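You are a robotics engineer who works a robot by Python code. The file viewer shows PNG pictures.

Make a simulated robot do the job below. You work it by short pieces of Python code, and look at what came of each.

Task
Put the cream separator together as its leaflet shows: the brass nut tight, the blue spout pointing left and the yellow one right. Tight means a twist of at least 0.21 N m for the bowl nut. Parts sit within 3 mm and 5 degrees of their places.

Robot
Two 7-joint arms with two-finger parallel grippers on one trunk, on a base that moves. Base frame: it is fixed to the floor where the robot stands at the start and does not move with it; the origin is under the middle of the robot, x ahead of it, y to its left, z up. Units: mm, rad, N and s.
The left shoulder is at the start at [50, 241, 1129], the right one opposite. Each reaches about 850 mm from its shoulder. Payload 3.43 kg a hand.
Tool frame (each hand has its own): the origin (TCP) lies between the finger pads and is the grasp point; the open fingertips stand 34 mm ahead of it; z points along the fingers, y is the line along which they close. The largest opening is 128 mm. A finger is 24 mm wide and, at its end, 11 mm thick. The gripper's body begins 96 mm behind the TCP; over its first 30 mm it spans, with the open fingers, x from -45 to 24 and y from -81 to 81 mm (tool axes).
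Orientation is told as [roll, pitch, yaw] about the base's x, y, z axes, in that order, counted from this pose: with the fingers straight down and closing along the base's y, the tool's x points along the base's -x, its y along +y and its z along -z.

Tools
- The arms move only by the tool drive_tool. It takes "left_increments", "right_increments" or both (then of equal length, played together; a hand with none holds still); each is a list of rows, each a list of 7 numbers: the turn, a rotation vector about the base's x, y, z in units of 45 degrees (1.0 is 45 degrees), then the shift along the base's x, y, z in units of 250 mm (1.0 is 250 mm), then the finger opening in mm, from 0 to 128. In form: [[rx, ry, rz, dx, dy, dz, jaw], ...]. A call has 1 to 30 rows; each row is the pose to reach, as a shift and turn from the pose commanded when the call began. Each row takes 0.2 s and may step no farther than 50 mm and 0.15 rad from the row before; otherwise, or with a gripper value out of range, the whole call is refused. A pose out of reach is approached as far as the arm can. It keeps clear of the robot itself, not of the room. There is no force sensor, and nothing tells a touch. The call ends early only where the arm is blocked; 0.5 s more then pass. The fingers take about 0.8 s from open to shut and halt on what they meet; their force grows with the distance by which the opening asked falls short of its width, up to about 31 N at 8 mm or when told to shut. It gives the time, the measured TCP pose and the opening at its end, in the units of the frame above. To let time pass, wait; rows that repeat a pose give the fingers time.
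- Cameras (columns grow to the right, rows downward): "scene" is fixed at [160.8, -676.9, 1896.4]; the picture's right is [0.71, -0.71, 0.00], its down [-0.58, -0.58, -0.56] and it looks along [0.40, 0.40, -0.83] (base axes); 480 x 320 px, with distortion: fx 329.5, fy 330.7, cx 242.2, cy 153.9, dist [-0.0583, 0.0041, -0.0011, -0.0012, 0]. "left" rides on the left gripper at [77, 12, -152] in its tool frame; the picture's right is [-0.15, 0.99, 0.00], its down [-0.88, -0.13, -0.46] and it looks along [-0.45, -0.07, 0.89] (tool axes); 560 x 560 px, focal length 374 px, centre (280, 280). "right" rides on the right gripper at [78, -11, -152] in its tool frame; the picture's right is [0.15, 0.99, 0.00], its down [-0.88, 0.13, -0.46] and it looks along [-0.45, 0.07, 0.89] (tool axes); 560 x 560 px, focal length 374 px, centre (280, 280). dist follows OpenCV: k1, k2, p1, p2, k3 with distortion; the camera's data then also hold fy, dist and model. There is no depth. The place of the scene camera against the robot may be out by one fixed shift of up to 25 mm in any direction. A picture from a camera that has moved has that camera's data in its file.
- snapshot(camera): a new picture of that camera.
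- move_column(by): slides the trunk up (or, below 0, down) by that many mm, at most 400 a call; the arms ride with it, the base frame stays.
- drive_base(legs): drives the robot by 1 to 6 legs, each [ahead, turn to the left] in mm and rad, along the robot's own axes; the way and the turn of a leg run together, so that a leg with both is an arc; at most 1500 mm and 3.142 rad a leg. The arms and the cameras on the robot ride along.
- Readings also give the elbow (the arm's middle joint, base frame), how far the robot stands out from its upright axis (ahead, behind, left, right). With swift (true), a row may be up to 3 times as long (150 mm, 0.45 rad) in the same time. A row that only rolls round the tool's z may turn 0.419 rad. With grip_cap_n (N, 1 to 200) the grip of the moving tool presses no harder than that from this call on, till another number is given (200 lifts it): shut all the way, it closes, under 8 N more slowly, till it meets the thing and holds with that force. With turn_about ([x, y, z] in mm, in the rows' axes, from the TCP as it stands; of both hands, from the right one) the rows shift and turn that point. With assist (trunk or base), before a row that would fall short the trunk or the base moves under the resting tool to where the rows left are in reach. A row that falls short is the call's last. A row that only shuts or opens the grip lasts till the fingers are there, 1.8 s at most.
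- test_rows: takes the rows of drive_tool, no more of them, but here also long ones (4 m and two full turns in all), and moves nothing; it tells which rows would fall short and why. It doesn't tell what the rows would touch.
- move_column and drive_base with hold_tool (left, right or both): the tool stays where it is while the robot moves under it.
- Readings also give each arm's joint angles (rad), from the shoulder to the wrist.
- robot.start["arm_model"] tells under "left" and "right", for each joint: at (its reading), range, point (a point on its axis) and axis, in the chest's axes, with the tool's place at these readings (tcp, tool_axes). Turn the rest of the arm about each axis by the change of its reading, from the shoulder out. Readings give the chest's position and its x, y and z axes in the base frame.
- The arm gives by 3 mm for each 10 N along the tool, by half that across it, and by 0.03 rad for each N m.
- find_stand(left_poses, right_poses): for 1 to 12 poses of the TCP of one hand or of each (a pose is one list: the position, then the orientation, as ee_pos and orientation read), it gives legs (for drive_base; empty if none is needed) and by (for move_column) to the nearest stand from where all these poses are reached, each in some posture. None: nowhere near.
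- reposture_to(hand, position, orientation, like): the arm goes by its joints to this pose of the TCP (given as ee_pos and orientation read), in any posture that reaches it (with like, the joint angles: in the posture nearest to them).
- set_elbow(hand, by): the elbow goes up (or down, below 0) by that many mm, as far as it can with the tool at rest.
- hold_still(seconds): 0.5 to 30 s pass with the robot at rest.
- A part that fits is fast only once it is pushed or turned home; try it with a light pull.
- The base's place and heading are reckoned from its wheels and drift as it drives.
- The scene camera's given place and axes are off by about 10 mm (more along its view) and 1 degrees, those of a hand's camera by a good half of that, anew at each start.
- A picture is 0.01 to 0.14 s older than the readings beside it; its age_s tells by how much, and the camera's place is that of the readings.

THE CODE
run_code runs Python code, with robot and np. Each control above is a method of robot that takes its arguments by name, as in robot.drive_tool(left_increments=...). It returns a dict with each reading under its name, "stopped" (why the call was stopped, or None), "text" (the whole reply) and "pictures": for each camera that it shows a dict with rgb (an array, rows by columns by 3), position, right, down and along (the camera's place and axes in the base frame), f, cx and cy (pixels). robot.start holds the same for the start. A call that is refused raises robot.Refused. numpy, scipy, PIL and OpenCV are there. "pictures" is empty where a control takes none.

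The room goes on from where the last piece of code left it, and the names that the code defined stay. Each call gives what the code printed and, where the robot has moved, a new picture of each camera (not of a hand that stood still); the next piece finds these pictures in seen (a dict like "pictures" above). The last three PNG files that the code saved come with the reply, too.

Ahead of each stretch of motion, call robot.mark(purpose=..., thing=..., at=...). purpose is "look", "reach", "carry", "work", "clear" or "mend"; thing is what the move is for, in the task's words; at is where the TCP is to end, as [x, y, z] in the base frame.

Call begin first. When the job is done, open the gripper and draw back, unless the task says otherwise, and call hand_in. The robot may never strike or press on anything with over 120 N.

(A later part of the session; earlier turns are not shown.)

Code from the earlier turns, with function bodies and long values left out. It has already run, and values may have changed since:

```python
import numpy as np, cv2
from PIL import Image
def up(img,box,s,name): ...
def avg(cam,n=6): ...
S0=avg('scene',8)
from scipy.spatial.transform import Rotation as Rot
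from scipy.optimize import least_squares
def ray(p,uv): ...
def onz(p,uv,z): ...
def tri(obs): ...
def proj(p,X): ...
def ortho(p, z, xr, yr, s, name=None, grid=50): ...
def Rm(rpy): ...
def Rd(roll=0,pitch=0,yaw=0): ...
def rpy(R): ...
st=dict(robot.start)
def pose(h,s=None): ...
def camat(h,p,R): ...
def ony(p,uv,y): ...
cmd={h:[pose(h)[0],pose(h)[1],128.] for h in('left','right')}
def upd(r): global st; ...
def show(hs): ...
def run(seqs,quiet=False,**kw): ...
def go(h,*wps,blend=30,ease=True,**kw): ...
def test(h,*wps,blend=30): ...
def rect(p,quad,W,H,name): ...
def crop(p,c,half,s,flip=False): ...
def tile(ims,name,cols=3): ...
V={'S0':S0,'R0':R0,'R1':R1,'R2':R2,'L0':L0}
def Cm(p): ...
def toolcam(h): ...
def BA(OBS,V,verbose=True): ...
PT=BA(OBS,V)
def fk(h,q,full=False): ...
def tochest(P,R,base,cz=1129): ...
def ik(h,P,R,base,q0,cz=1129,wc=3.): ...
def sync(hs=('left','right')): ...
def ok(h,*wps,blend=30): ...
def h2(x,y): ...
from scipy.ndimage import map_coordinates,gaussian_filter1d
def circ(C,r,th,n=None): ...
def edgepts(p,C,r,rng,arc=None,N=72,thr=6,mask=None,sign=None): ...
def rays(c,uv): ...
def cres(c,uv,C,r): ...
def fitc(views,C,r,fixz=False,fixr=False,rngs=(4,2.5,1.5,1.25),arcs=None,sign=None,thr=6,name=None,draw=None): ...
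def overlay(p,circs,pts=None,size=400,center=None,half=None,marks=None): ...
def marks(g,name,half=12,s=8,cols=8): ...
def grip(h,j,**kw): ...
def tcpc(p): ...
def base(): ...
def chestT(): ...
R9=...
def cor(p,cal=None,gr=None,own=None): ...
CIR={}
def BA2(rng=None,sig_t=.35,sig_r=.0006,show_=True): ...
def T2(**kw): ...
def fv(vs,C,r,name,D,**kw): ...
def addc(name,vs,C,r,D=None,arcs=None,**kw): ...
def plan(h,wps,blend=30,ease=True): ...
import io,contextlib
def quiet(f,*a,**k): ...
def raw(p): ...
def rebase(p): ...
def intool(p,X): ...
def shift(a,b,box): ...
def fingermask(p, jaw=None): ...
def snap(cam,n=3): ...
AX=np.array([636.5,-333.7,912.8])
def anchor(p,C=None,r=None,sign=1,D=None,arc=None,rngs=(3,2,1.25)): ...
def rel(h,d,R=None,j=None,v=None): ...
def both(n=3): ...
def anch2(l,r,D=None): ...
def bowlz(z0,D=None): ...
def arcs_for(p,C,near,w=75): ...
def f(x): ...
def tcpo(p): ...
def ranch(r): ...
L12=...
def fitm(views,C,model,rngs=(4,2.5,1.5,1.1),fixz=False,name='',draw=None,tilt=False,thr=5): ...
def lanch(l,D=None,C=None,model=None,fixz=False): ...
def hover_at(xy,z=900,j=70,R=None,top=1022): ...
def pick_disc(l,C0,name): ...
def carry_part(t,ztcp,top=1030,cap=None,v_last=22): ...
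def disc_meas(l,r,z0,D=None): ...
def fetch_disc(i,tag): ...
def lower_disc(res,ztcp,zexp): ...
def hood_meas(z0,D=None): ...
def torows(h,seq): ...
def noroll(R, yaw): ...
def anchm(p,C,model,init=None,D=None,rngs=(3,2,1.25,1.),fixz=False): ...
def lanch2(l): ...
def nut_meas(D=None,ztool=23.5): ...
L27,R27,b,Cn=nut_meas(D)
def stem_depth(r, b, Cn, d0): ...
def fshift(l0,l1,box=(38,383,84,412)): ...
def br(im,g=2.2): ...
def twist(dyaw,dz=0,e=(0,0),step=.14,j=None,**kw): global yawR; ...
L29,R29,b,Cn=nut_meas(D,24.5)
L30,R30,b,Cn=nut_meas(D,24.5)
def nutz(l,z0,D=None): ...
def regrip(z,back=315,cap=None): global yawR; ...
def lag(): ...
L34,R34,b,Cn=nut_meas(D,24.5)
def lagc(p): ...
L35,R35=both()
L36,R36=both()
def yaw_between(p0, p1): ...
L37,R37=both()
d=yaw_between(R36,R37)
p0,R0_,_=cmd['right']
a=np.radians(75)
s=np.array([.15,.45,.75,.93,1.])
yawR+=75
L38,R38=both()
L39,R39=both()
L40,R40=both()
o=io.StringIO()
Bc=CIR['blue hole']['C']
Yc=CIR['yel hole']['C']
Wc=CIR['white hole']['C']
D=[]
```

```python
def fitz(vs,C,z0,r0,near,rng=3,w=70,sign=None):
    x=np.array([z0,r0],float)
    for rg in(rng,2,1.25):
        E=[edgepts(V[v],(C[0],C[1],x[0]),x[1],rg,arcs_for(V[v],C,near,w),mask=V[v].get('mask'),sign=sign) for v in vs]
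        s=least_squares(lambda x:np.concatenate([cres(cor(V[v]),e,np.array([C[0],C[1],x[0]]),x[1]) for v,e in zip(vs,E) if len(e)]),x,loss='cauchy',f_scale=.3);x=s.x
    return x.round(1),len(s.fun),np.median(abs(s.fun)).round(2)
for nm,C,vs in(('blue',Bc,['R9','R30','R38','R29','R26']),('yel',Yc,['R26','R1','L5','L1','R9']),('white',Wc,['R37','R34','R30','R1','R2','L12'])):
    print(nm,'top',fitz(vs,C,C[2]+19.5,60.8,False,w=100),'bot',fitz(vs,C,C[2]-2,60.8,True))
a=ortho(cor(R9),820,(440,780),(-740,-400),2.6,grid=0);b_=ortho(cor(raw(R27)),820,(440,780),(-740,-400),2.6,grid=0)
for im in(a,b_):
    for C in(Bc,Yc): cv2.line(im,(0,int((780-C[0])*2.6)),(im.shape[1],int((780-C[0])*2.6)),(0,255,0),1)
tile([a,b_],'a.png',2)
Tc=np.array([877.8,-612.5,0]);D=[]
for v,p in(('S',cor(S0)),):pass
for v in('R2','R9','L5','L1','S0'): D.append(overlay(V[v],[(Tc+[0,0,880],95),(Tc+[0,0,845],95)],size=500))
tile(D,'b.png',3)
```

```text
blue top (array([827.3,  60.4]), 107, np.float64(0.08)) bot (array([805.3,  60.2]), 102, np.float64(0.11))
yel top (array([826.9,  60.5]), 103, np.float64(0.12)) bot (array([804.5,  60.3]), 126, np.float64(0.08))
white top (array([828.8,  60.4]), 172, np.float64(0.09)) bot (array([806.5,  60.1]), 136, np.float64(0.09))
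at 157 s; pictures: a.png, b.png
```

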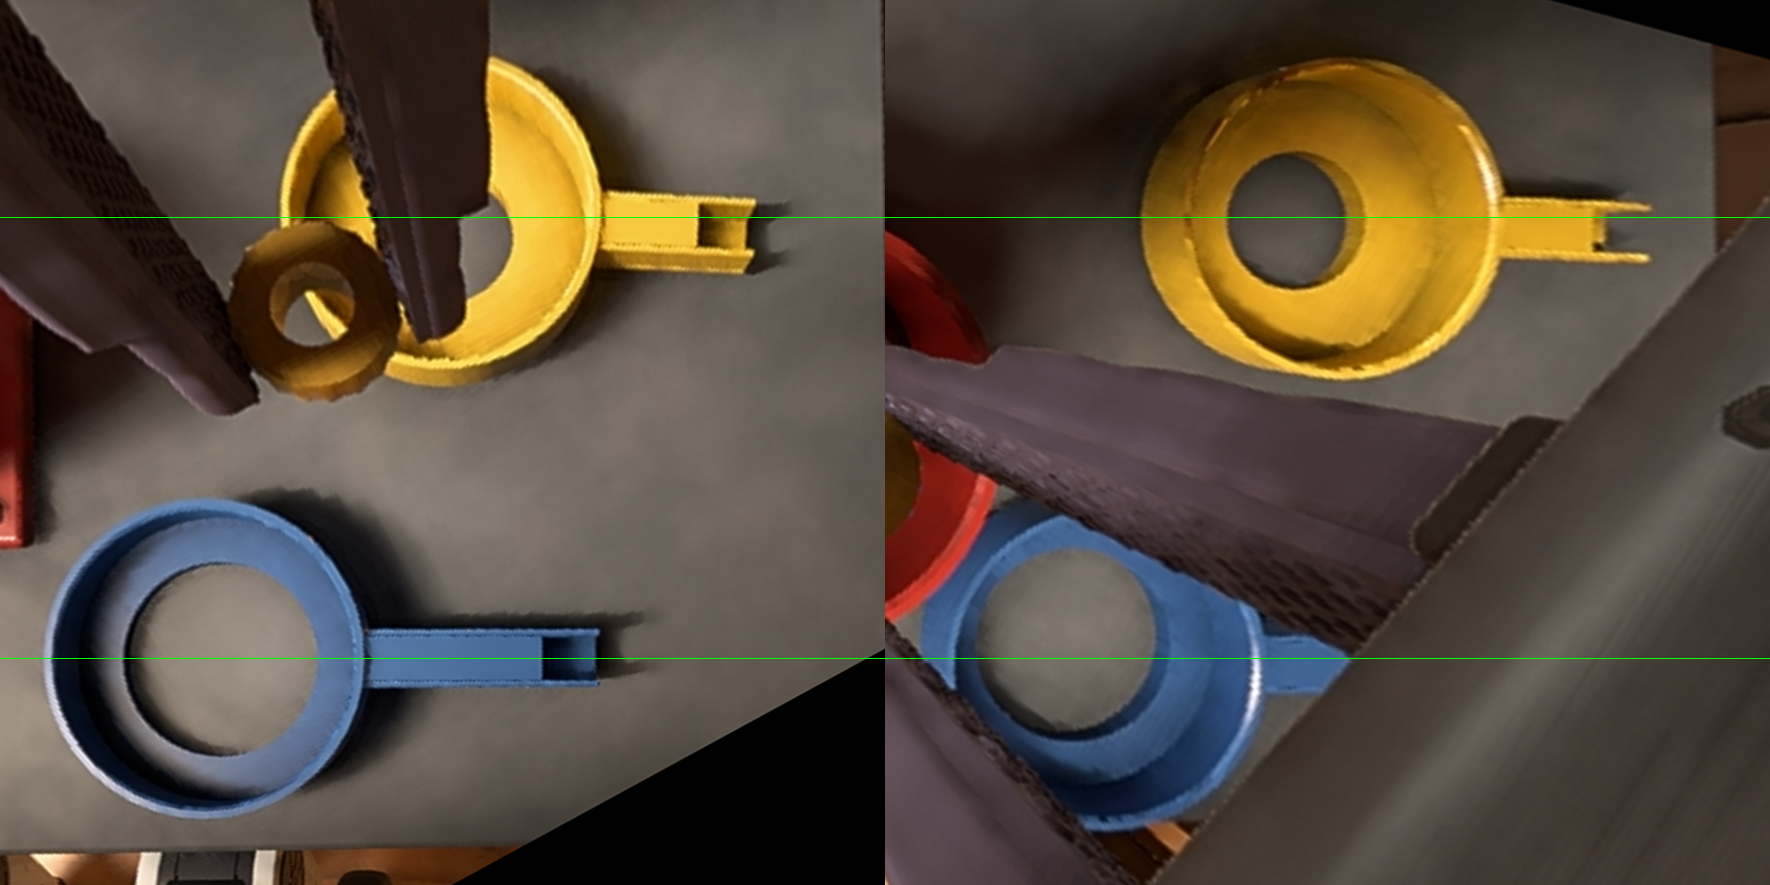

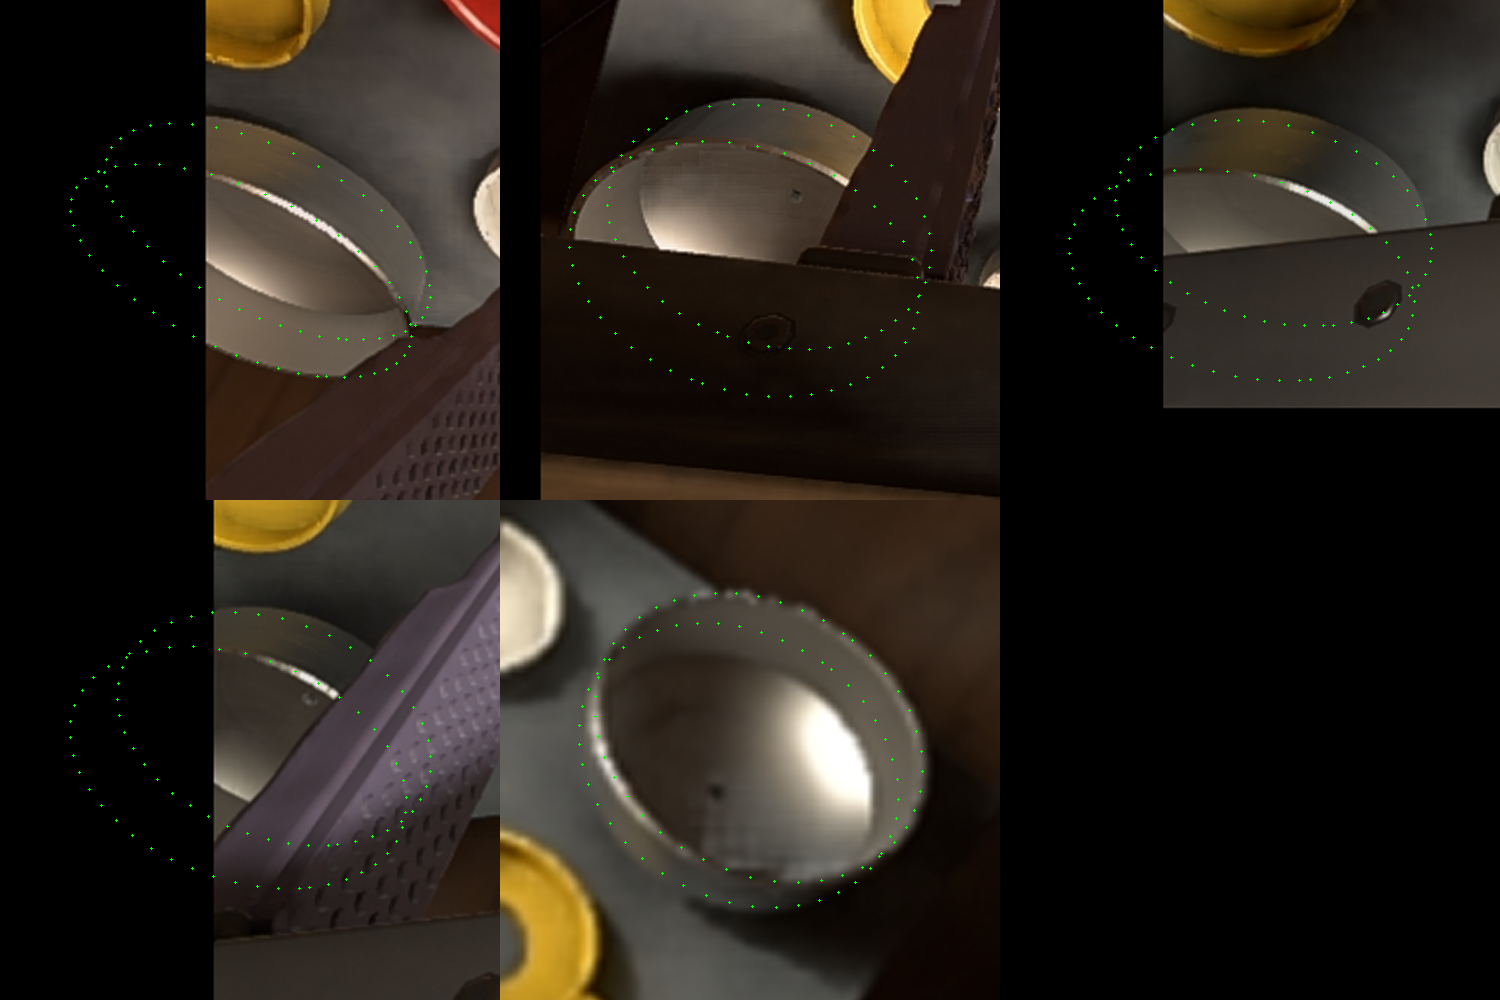

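```python
AXB=np.array([635.1,-333.75,913.9]);OFFR=np.array([-.9,.05,.3])
print(yawR,np.degrees(rpy(cmd['right'][1])))
robot.mark(purpose='clear',thing='brass nut',at=[636,-333,1020])
grip('right',50,quiet=True)
L41,R41=both();print('free lag',lag(),yaw_between(R40,R41))
p=cmd['right'][0];tg=Bc-OFFR
W=[((p[0],p[1],1018),None,None,30),((tg[0]+12,tg[1]+12,990),Rd(0,0,-85),128),((tg[0],tg[1],895),Rd(0,0,-90),128,35)]
if ok('right',*W):
    robot.mark(purpose='reach',thing='blue spout',at=[tg[0],tg[1],842.5])
    go('right',*W,blend=30)
    L42,R42=both();up(R42['rgb'],(0,0,560,560),2,'a.png');up(L42['rgb'],(0,270,200,450),5,'b.png')
```

```text
-48.0 [  0.   0. -48.]
free lag 0.21506173210186522 (array([-0.  , -0.11, -1.22]), 76, np.float64(0.11646781298426845))
TEST: every row is in reach
t 159.7 rows 10
right at [ 523.8 -482.2  895.6] [ -0.06   0.23 -90.13] jaw 128.0 | err [-3.8  -1.46  0.6 ] [ 0.23  0.06 -0.13] q [1.934, 1.176, -1.974, 2.414, 1.616, -1.424, 2.791]
at 160 s; pictures: scene, right, a.png, b.png
```

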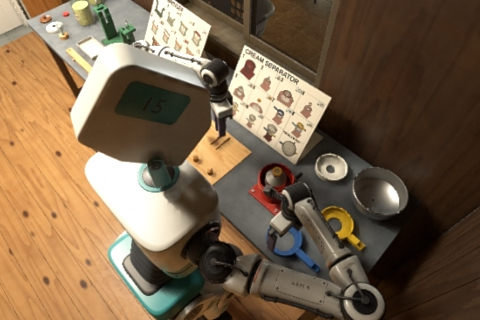

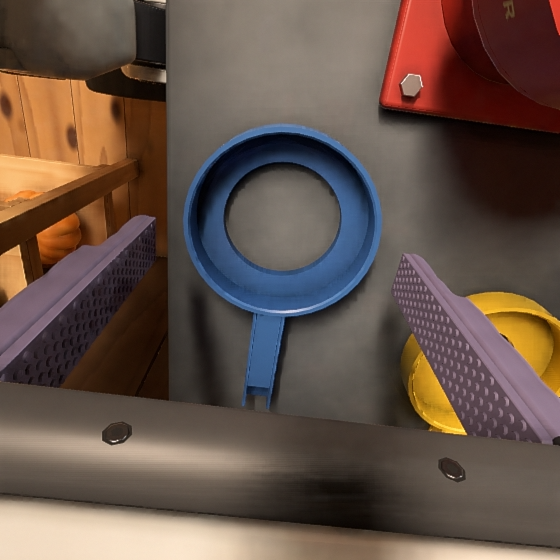

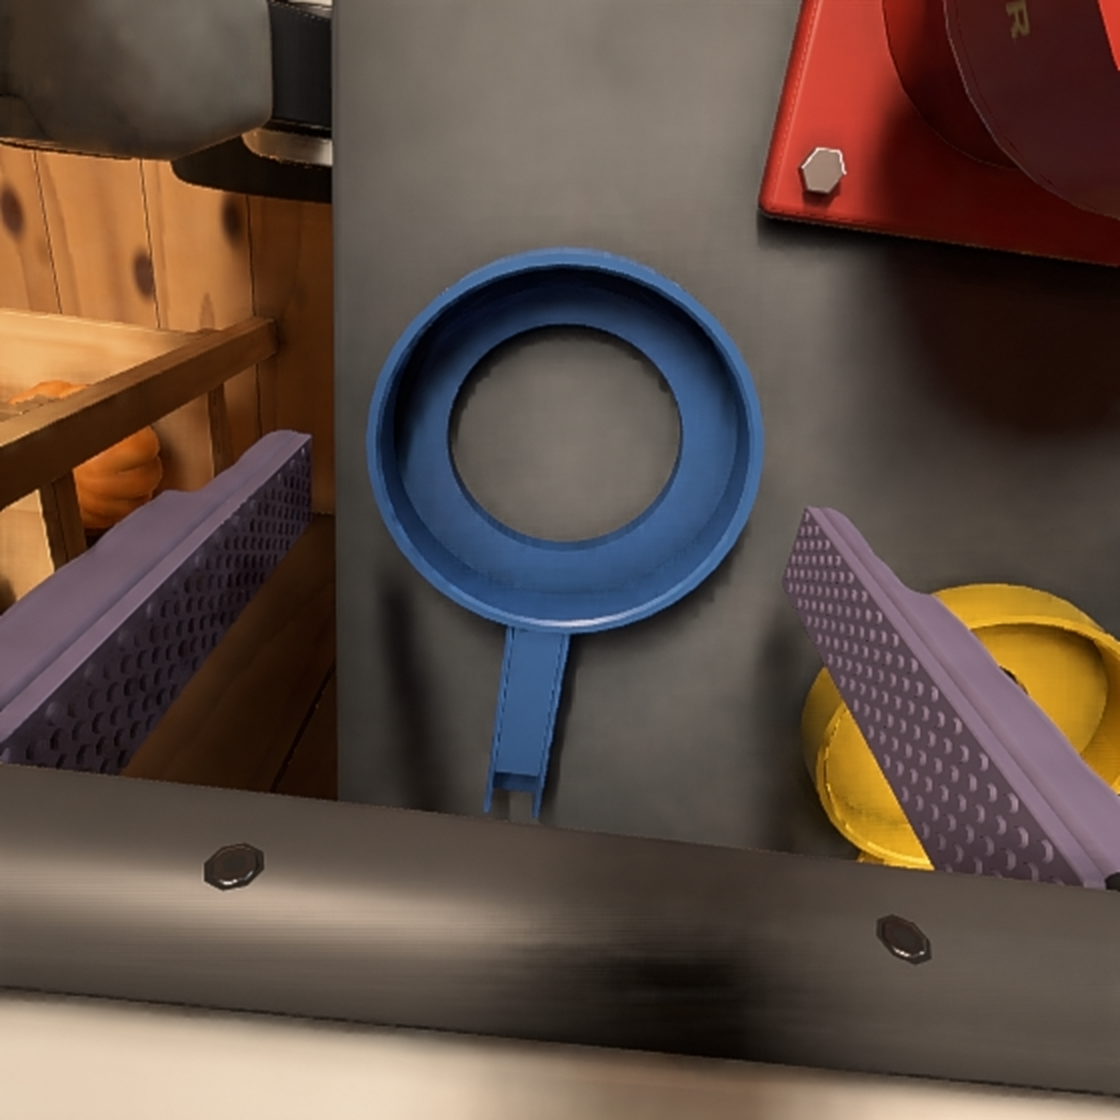

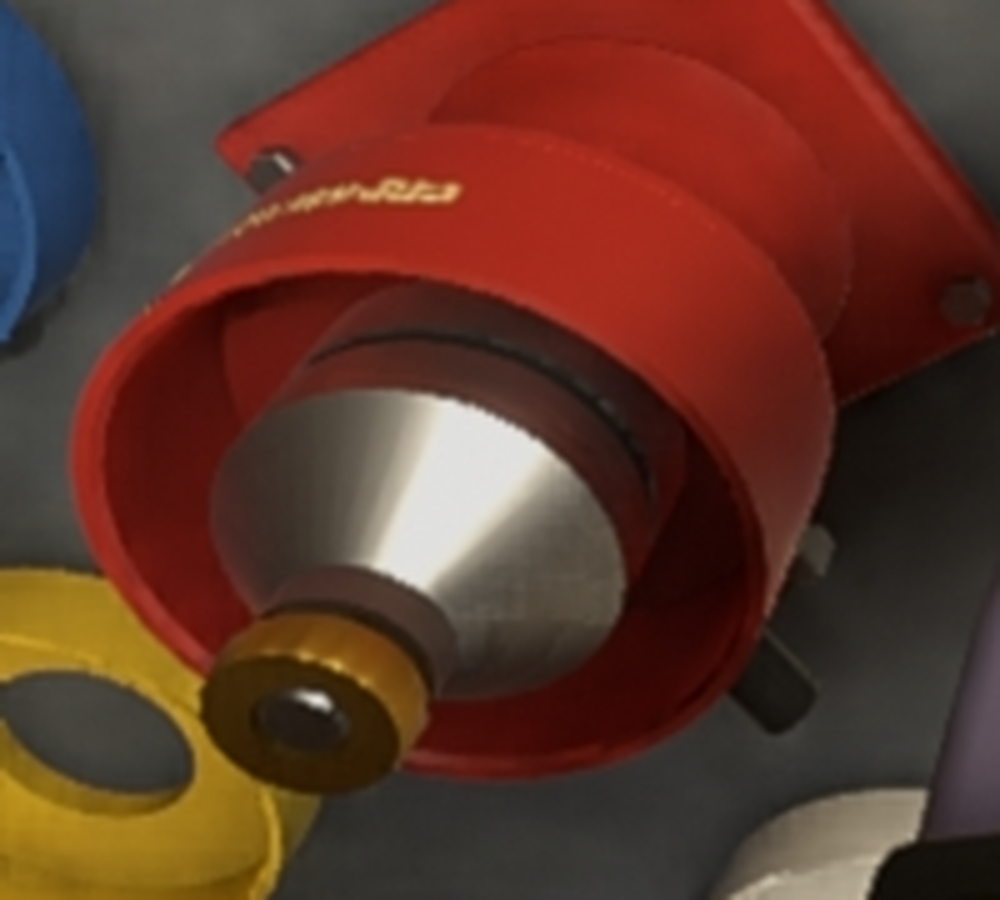

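```python
def ringm(hole): return [(0,60.45,'far',None),(-22.1,60.3,'near',None),(-20.0,hole,None,None),(0,57.0,'near',None)]
BLUM=ringm(38.75);YELM=ringm(27.7);WHIM=ringm(18.0)
def spout_dir(p,C,z,guess,r0=68,r1=112):
    """direction of a spout from its two side edges, on a flat view at height z"""
    c=cor(p);img=p['rgb'].astype(float);out=[]
    for rr in np.arange(r0,r1,3.):
        u=np.array([np.cos(np.radians(guess)),np.sin(np.radians(guess))]);n=np.array([-u[1],u[0]]);s=np.arange(-24,24,.25)
        X=np.c_[C[0]+u[0]*rr+n[0]*s,C[1]+u[1]*rr+n[1]*s,np.full(len(s),z)];uv=proj(c,X)
        if uv.min()<1 or uv.max()>558 or (p.get('mask') is not None and p['mask'][uv[:,1].astype(int),uv[:,0].astype(int)][40:-40].any()): continue
        px=np.stack([map_coordinates(img[...,k],[uv[:,1],uv[:,0]],order=1) for k in range(3)],1)
        sat=(px.max(1)-px.min(1))/(px.max(1)+8);k=np.where(sat>.42)[0]
        if len(k)>60: out.append((rr,(s[k[0]]+s[k[-1]])/2,s[k[-1]]-s[k[0]]))
    o=np.array(out)
    if len(o)==0: return None
    return round(guess+float(np.degrees(np.median(o[:,1]/o[:,0]))),2),len(o),float(np.median(o[:,2]))
q=raw(R42);D=[];C=fitm([q],Bc+[0,0,20],BLUM,name='blue',draw=D);print(spout_dir(q,C,817,-90))
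d=np.r_[C[:2]-tcpo(q)[0][:2],0];print('d by picture',d)
d*=.6;d[2]=(827.2+15.3)-OFFR[2]-cmd['right'][0][2];print(d,C[2]-tcpo(q)[0][2])
go('right',rel('right',d*[1,1,0]+[0,0,-22],v=22),rel('right',d*[1,1,0]+[0,0,-27],v=8),blend=0,quiet=True)
R43=snap('right');C2=fitm([R43],C,BLUM,name='blue',draw=D);print('in tool',intool(R43,C2));tile(D,'a.png',2)
```

```text
blue C [ 525.14 -480.72  826.68]  n [[34, 26, 72, 23]] inl 124 mad 0.12
(-89.02, 15, 23.0)
d by picture [1.3  1.33 0.  ]
[  0.78   0.8  -52.8 ] -68.19459500573691
blue C [ 525.4  -480.87  826.91]  n [[34, 27, 72, 18]] inl 125 mad 0.13
in tool [-0.5  -0.52 42.18]
at 161 s; pictures: scene, right, a.png
```

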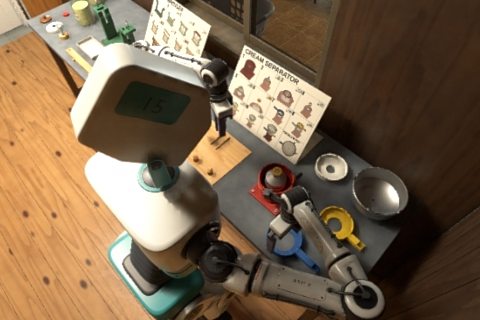

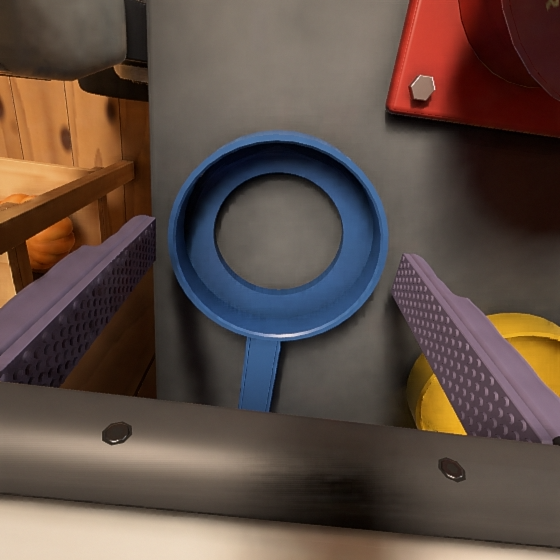

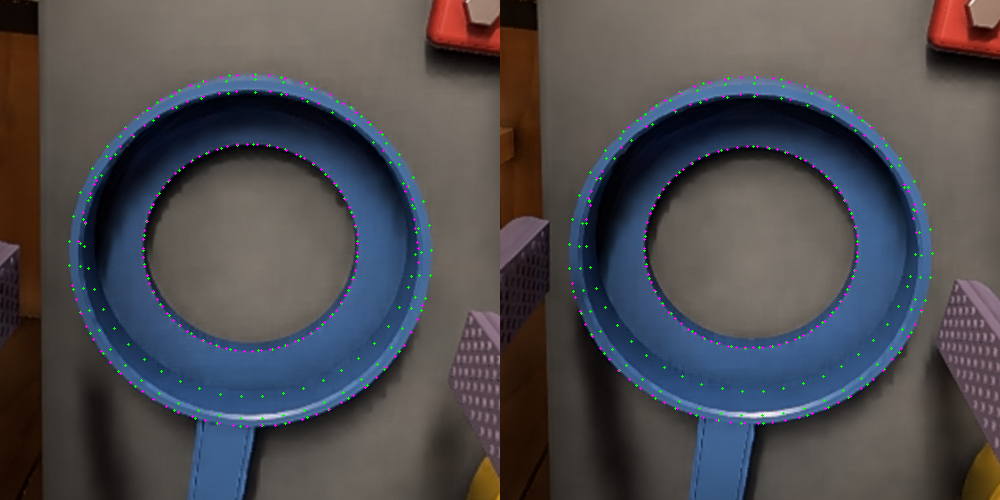

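```python
go('right',rel('right',(0,0,-26.6),v=11),quiet=True)
grip('right',0,grip_cap_n=200)
R44=snap('right');D=[];C3=fitm([R44],C2,BLUM,name='held',draw=D);tB=intool(R44,C3);sd=spout_dir(R44,C3,C3[2]-10,-90,66,100);print('in tool',tB,sd,np.degrees(rpy(tcpo(raw(R44))[1])))
Yp=91.15-.5
off=Rd(0,0,Yp)@np.array([tB[0],tB[1],0]);tg=AXB-OFFR-off;p=cmd['right'][0];zh=946+tB[2]
W=[(p+[0,0,60],None,0,25),((p[0]+12,p[1]+10,1015),Rd(0,0,-45),0),((tg[0],tg[1],1022),Rd(0,0,55),0),((tg[0],tg[1],1000),Rd(0,0,Yp),0),((tg[0],tg[1],zh),None,0,18)]
if 117<st['right_gripper_width']<123 and ok('right',*W,blend=20):
    robot.mark(purpose='carry',thing='blue spout',at=[tg[0],tg[1],951])
    go('right',*W,blend=20)
    L45,R45=both();up(R45['rgb'],(0,0,560,560),2,'a.png');up(L45['rgb'],(0,270,260,460),4,'b.png')
```

```text
t 162.9 rows 1
right at [ 528.  -479.5  842.6] [ -0.06   0.23 -90.13] jaw 120.3 | err [-0.38  0.45  1.2 ] [ 0.23  0.06 -0.13] q [1.836, 1.131, -2.084, 2.386, 1.452, -1.302, 2.826]
held C [ 527.17 -481.51  826.9 ]  n [[31, 24, 72, 1]] inl 121 mad 0.11
in tool [-1.29 -0.13 15.18] (-89.2, 10, 23.25) [ -0.16   0.13 -90.03]
TEST: every row is in reach
t 169.2 rows 29
right at [ 635.8 -335.2  962.6] [-0.11 -0.06 90.53] jaw 120.3 | err [-0.08 -0.1   1.42] [ 0.06 -0.11 -0.12] q [1.792, 0.552, -1.607, 1.859, 1.772, -1.593, -0.264]
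at 169 s; pictures: scene, right, a.png, b.png
```

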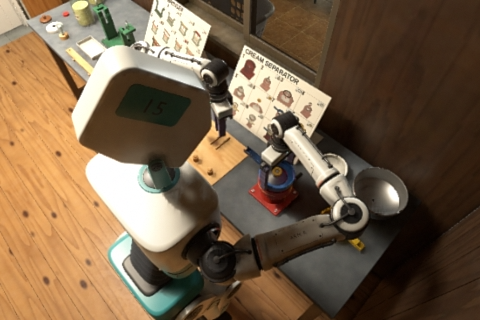

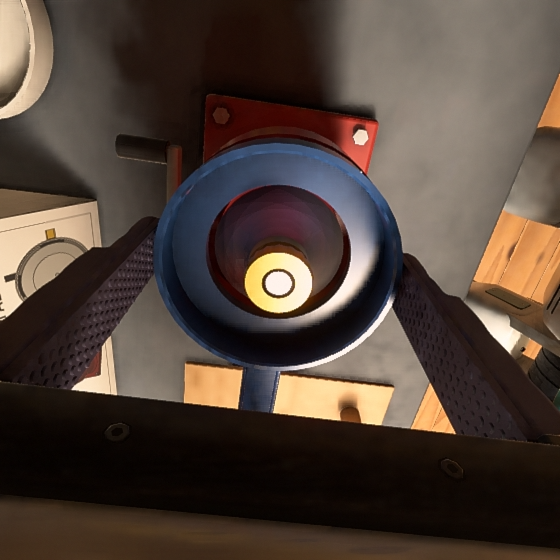

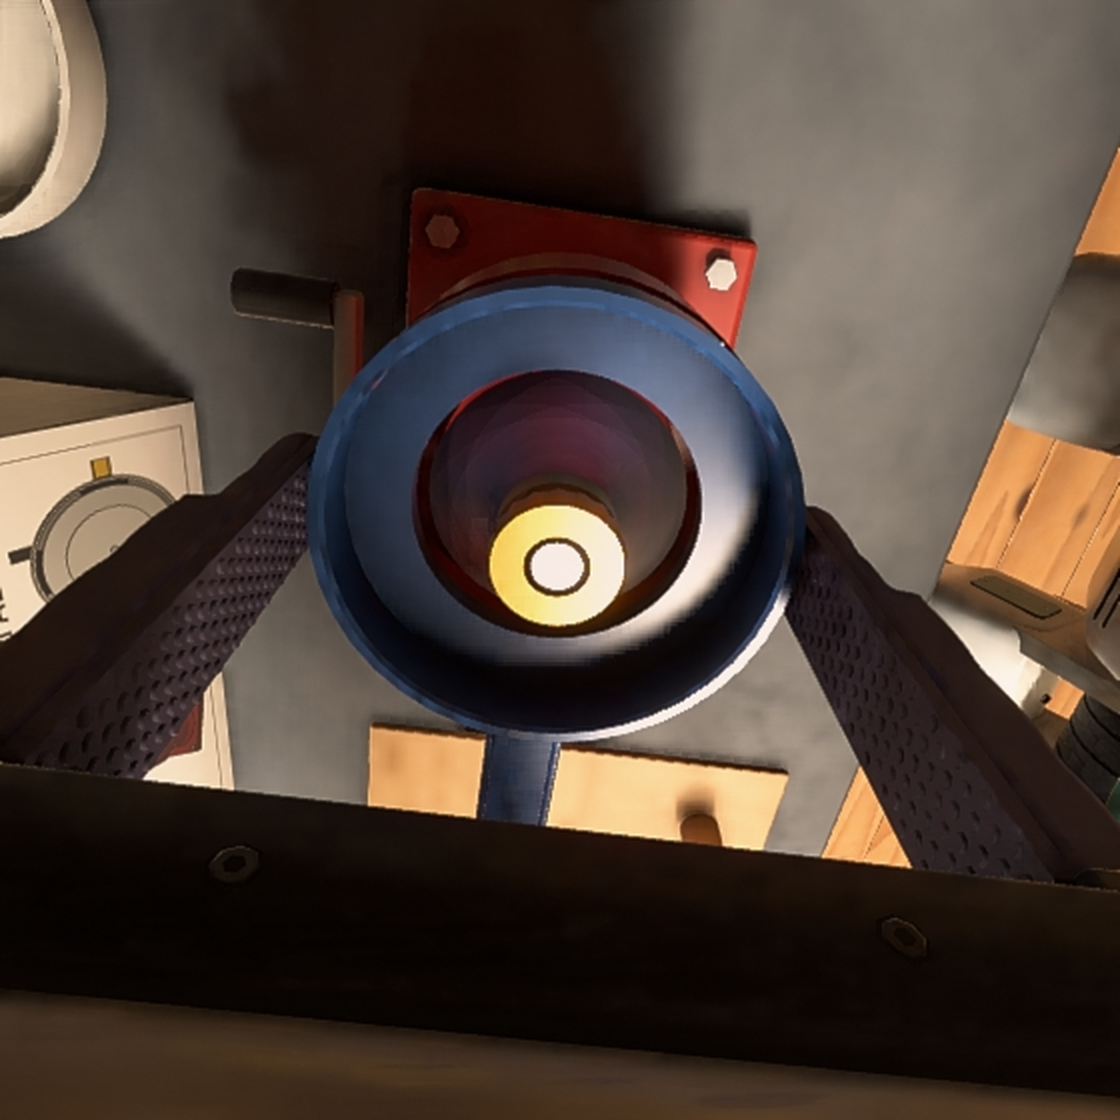

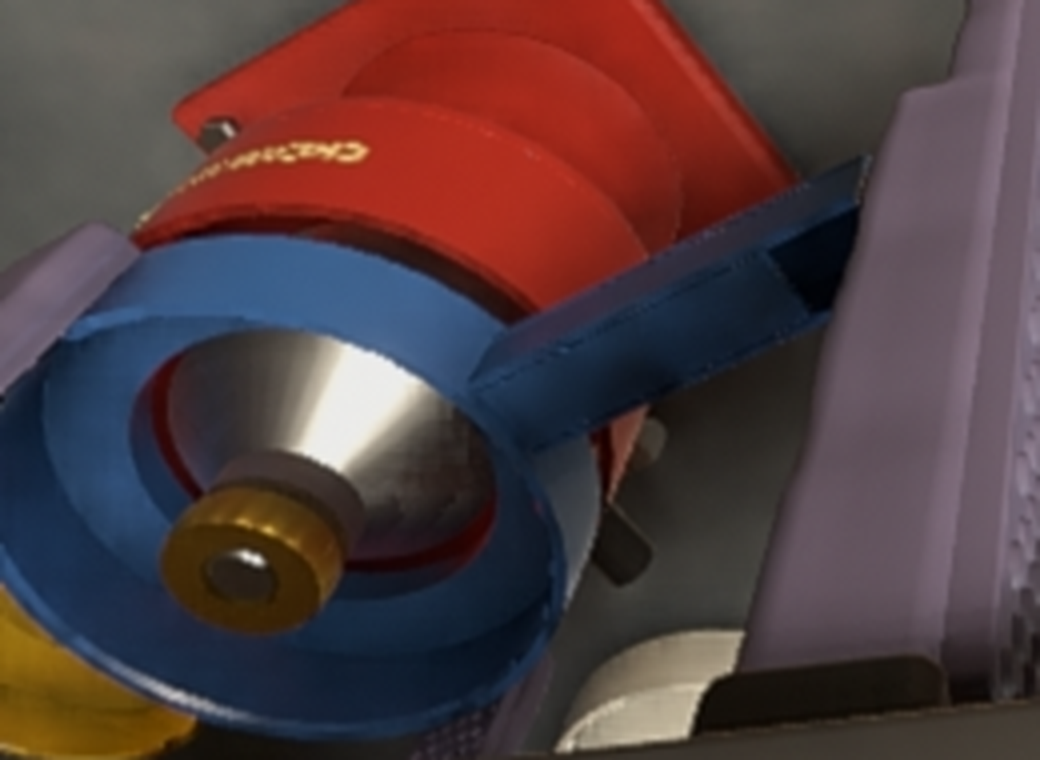

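```python
LrefB=dict(V['L26'])
def lanch3(l,box=(98,234,178,292)):
    s=shift(LrefB,l,box);q=dict(LrefB);q['rgb']=l['rgb'];q['cx']=280+float(s[0]);q['cy']=280+float(s[1]);q['mask']=l['mask'];return q
D=[]
NT=fitm([V['R38'],V['R37'],lanch3(L42)],(635.6,-333.7,958),[(0,15.45,None,None),(0,7.7,None,None)],name='nut top',rngs=(2.5,1.5,1.1),draw=D)
for k in('sNR','sNL','sFL'): print(k,PT[k])
sFR=PT['sNR']+PT['sFL']-PT['sNL'];print('axis by screws',(PT['sNR']+PT['sFL'])/2,np.degrees(np.arctan2(*(PT['sNL']-PT['sNR'])[1::-1])),np.degrees(np.arctan2(*(PT['sFL']-PT['sNL'])[1::-1])))
def ranch_nut(r):
    q=raw(r);P=tcpo(q)[0];dz=.5*(cmd['right'][0][2]+OFFR[2]-P[2])
    q['own']=np.array([0,0,dz,0,0,0.]);Cf=fitm([q],NT,[(0,15.45,None,None),(0,7.7,None,None)],fixz=True,rngs=(5,3,1.5,1.1),name=' nut anchor');q['own'][:2]=(NT-Cf)[:2];return q
a=lanch3(L45);b=ranch_nut(R45);print(b['own'],proj(cor(b),[PT['sNR'],sFR]),'tcp',tcpo(b)[0])
CR=fitm([b],(635,-333.7,946.5),BLUM,name='blue R',draw=D)
CL=fitm([a],CR,BLUM,name='blue L',fixz=True,draw=D)
CB=fitm([a,b],CR,BLUM,name='blue LR');print(CB[:2]-AXB[:2],spout_dir(b,CB,CB[2]-8,91,66,100))
im=ortho(cor(a),CB[2]-7,(560,720),(-400,-160),3,grid=0)
for an in(91.15,): cv2.line(im,(int((-160-CB[1])*3),int((720-CB[0])*3)),(int((-160-CB[1]-160*np.sin(np.radians(an)))*3),int((720-CB[0]-160*np.cos(np.radians(an)))*3)),(0,255,0),1)
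Image.fromarray(br(im,1.5)).save('b.png');tile(D,'a.png',3)
```

```text
nut top C [ 635.17 -333.78  957.74]  n [[68, 72], [71, 72], [72, 51]] inl 335 mad 0.22
sNR [ 584.22 -391.09  815.44]
sNL [ 582.1  -277.24  816.18]
sFL [ 686.06 -275.65  816.04]
axis by screws [ 635.14 -333.37  815.74] 91.06290965774491 0.8763274742580455
 nut anchor C [ 636.4  -332.64  957.74]  n [[72, 72]] inl 132 mad 0.15
[-1.23 -1.14 -0.5   0.    0.    0.  ] [[360.54 137.39]
 [220.59 115.55]] tcp [ 635.46 -334.74  961.98]
blue R C [ 635.61 -333.36  946.66]  n [[31, 23, 71, 16]] inl 114 mad 0.16
blue L C [ 635.74 -333.72  946.66]  n [[19, 28, 61, 31]] inl 106 mad 0.25
blue LR C [ 635.64 -333.45  946.85]  n [[19, 28, 61, 31], [31, 24, 70, 14]] inl 224 mad 0.19
[0.54 0.3 ] (90.69, 6, 47.125)
at 169 s; pictures: b.png, a.png
```

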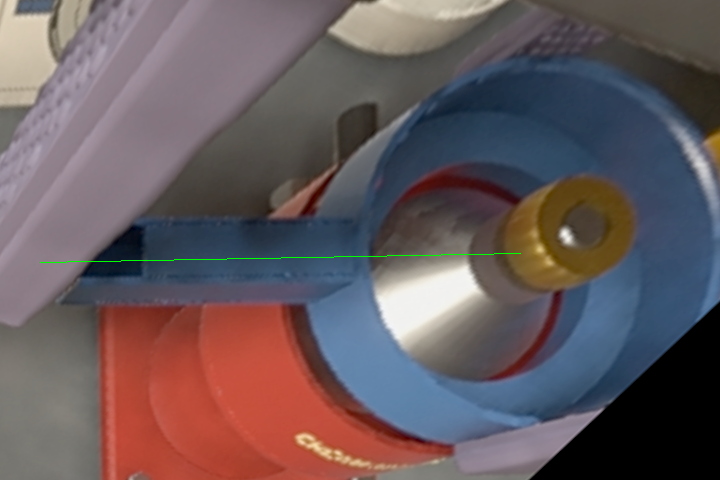

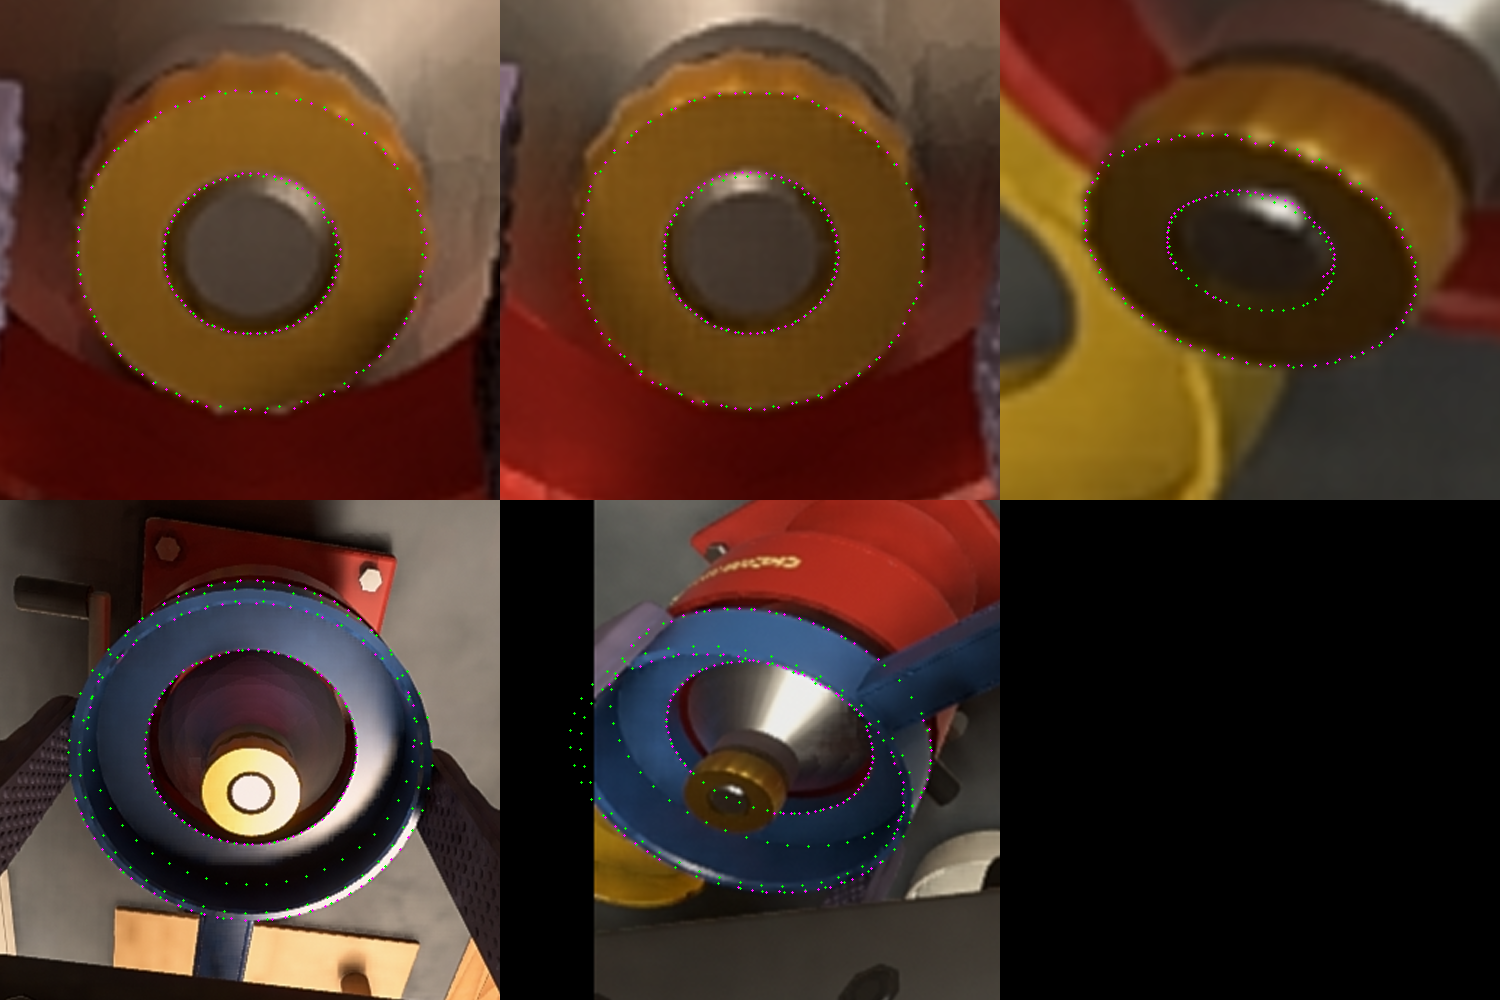

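```python
fitm([a,b],CB,[BLUM[0],BLUM[2],BLUM[3]],name='tilt',tilt=True,rngs=(2,1.25))
go('right',rel('right',(-.4,-.25,-4),Rd(0,0,91.1),v=4),rel('right',(-.4,-.25,-13.2),v=4),blend=0)
L46,R46=both();a=lanch3(L46);b=ranch_nut(R46);D=[]
CB=fitm([a,b],(635.1,-333.7,936),BLUM,name='blue LR',draw=D,tilt=True);print(CB[:2]-AXB[:2],tcpo(b)[0],tcpo(b)[1].T@(CB-tcpo(b)[0]))
tile(D,'a.png',2);up(L46['rgb'],(0,270,260,460),4,'b.png')
```

```text
tilt C [ 635.65 -333.3   946.91] ('tilt', array([-0.28,  0.02])) n [[17, 63, 31], [31, 71, 22]] inl 174 mad 0.20
t 170.4 rows 5
right at [ 634.  -334.5  951.6] [-0.17  0.17 90.93] jaw 120.3 | err [-1.48  0.85  3.62] [-0.17 -0.17 -0.17] q [1.772, 0.555, -1.616, 1.869, 1.749, -1.578, -0.265]
 nut anchor C [ 635.21 -333.01  957.74]  n [[72, 72]] inl 143 mad 0.12
blue LR C [ 635.19 -333.89  935.6 ] ('tilt', array([-0.16, -0.03])) n [[18, 27, 70, 32], [31, 23, 60, 20]] inl 188 mad 0.30
[ 0.09 -0.14] [ 634.92 -334.42  949.61] [-0.54 -0.23 14.01]
at 170 s; pictures: scene, right, a.png, b.png
```

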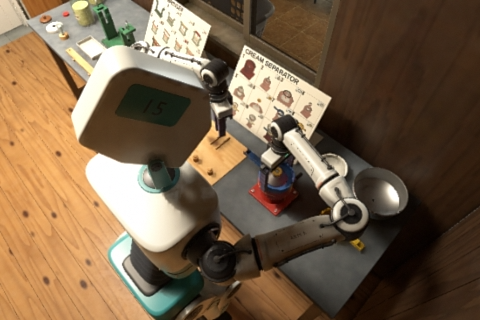

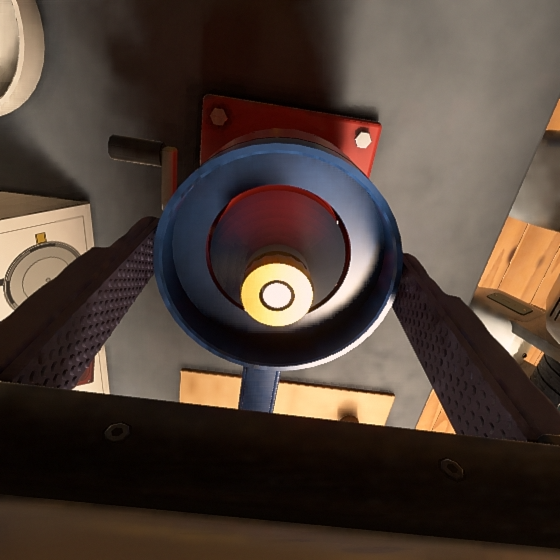

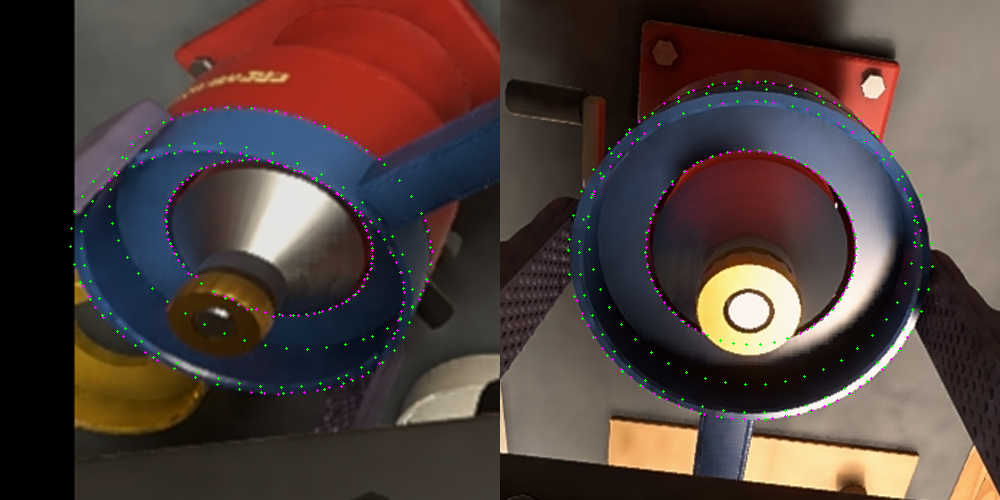

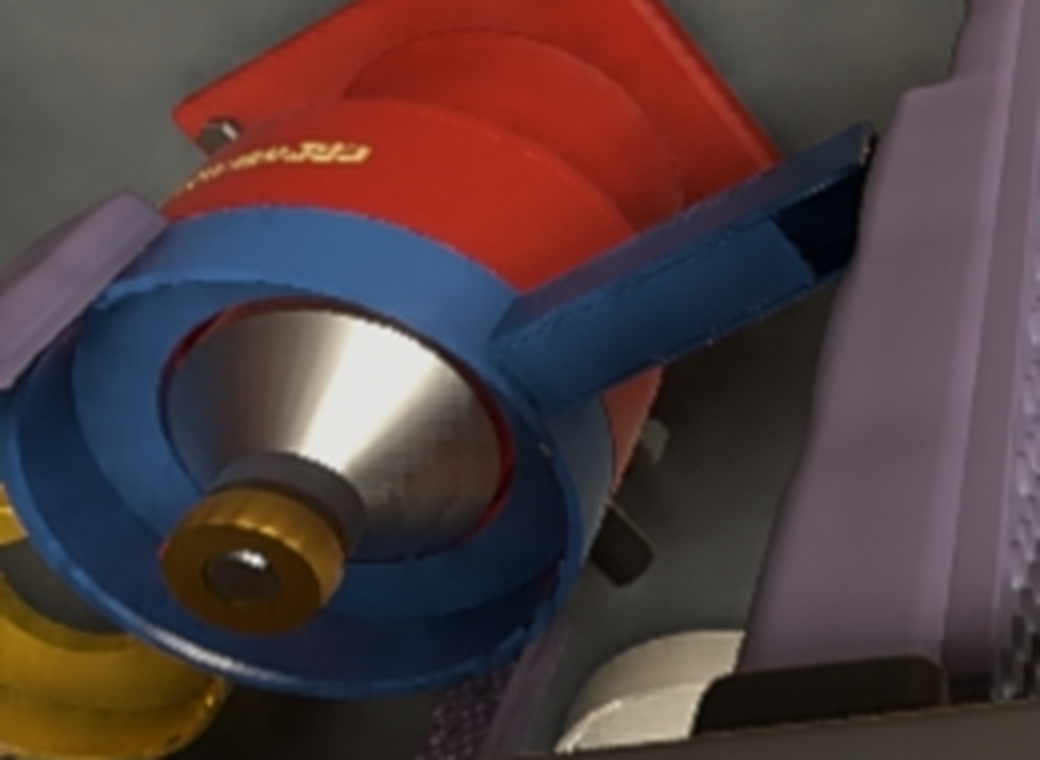

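```python
robot.mark(purpose='clear',thing='blue spout',at=[635,-335,1015])
go('right',rel('right',(0,0,2.5),j=128),quiet=True)
p=cmd['right'][0];tg=Yc-OFFR
W=[((p[0],p[1],1012),None,None,28),((tg[0]-6,tg[1]+25,995),Rd(0,0,115),128),((tg[0],tg[1],872),Rd(0,0,115),128,32)]
if ok('right',*W):
    robot.mark(purpose='reach',thing='yellow spout',at=[tg[0],tg[1],842])
    go('right',*W,blend=35);print(st['stands out'],st['right_elbow'])
    L47,R47=both();up(R47['rgb'],(0,0,560,560),2,'a.png')
    q=raw(R47);D=[];C=fitm([q],Yc+[0,0,20],YELM,name='yellow',draw=D);print('in tool',intool(q,C),spout_dir(q,C,C[2]-7,-92,66,100))
    fitm([lanch3(L47)],(635.1,-333.7,936),BLUM,name='blue',draw=D,fixz=True);tile(D,'b.png',2)
```

```text
TEST: every row is in reach
t 174.1 rows 13
right at [ 696.2 -570.7  873.5] [ -0.11  -0.06 114.99] jaw 128.2 | err [-1.22 -0.48  1.5 ] [ 0.1  -0.08 -0.01] q [1.587, 1.054, -1.649, 1.689, 1.571, -1.504, -1.361]
[553.0, 280.0, 474.0, 564.0] [444.2, -735.1, 1129.1]
yellow C [ 696.77 -568.43  826.95]  n [[34, 21, 72, 9]] inl 117 mad 0.11
in tool [-0.38 -0.97 46.03] (-89.36, 12, 34.75)
blue C [ 634.8  -333.68  936.  ]  n [[20, 27, 68, 33]] inl 122 mad 0.21
at 174 s; pictures: scene, right, a.png, b.png
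```

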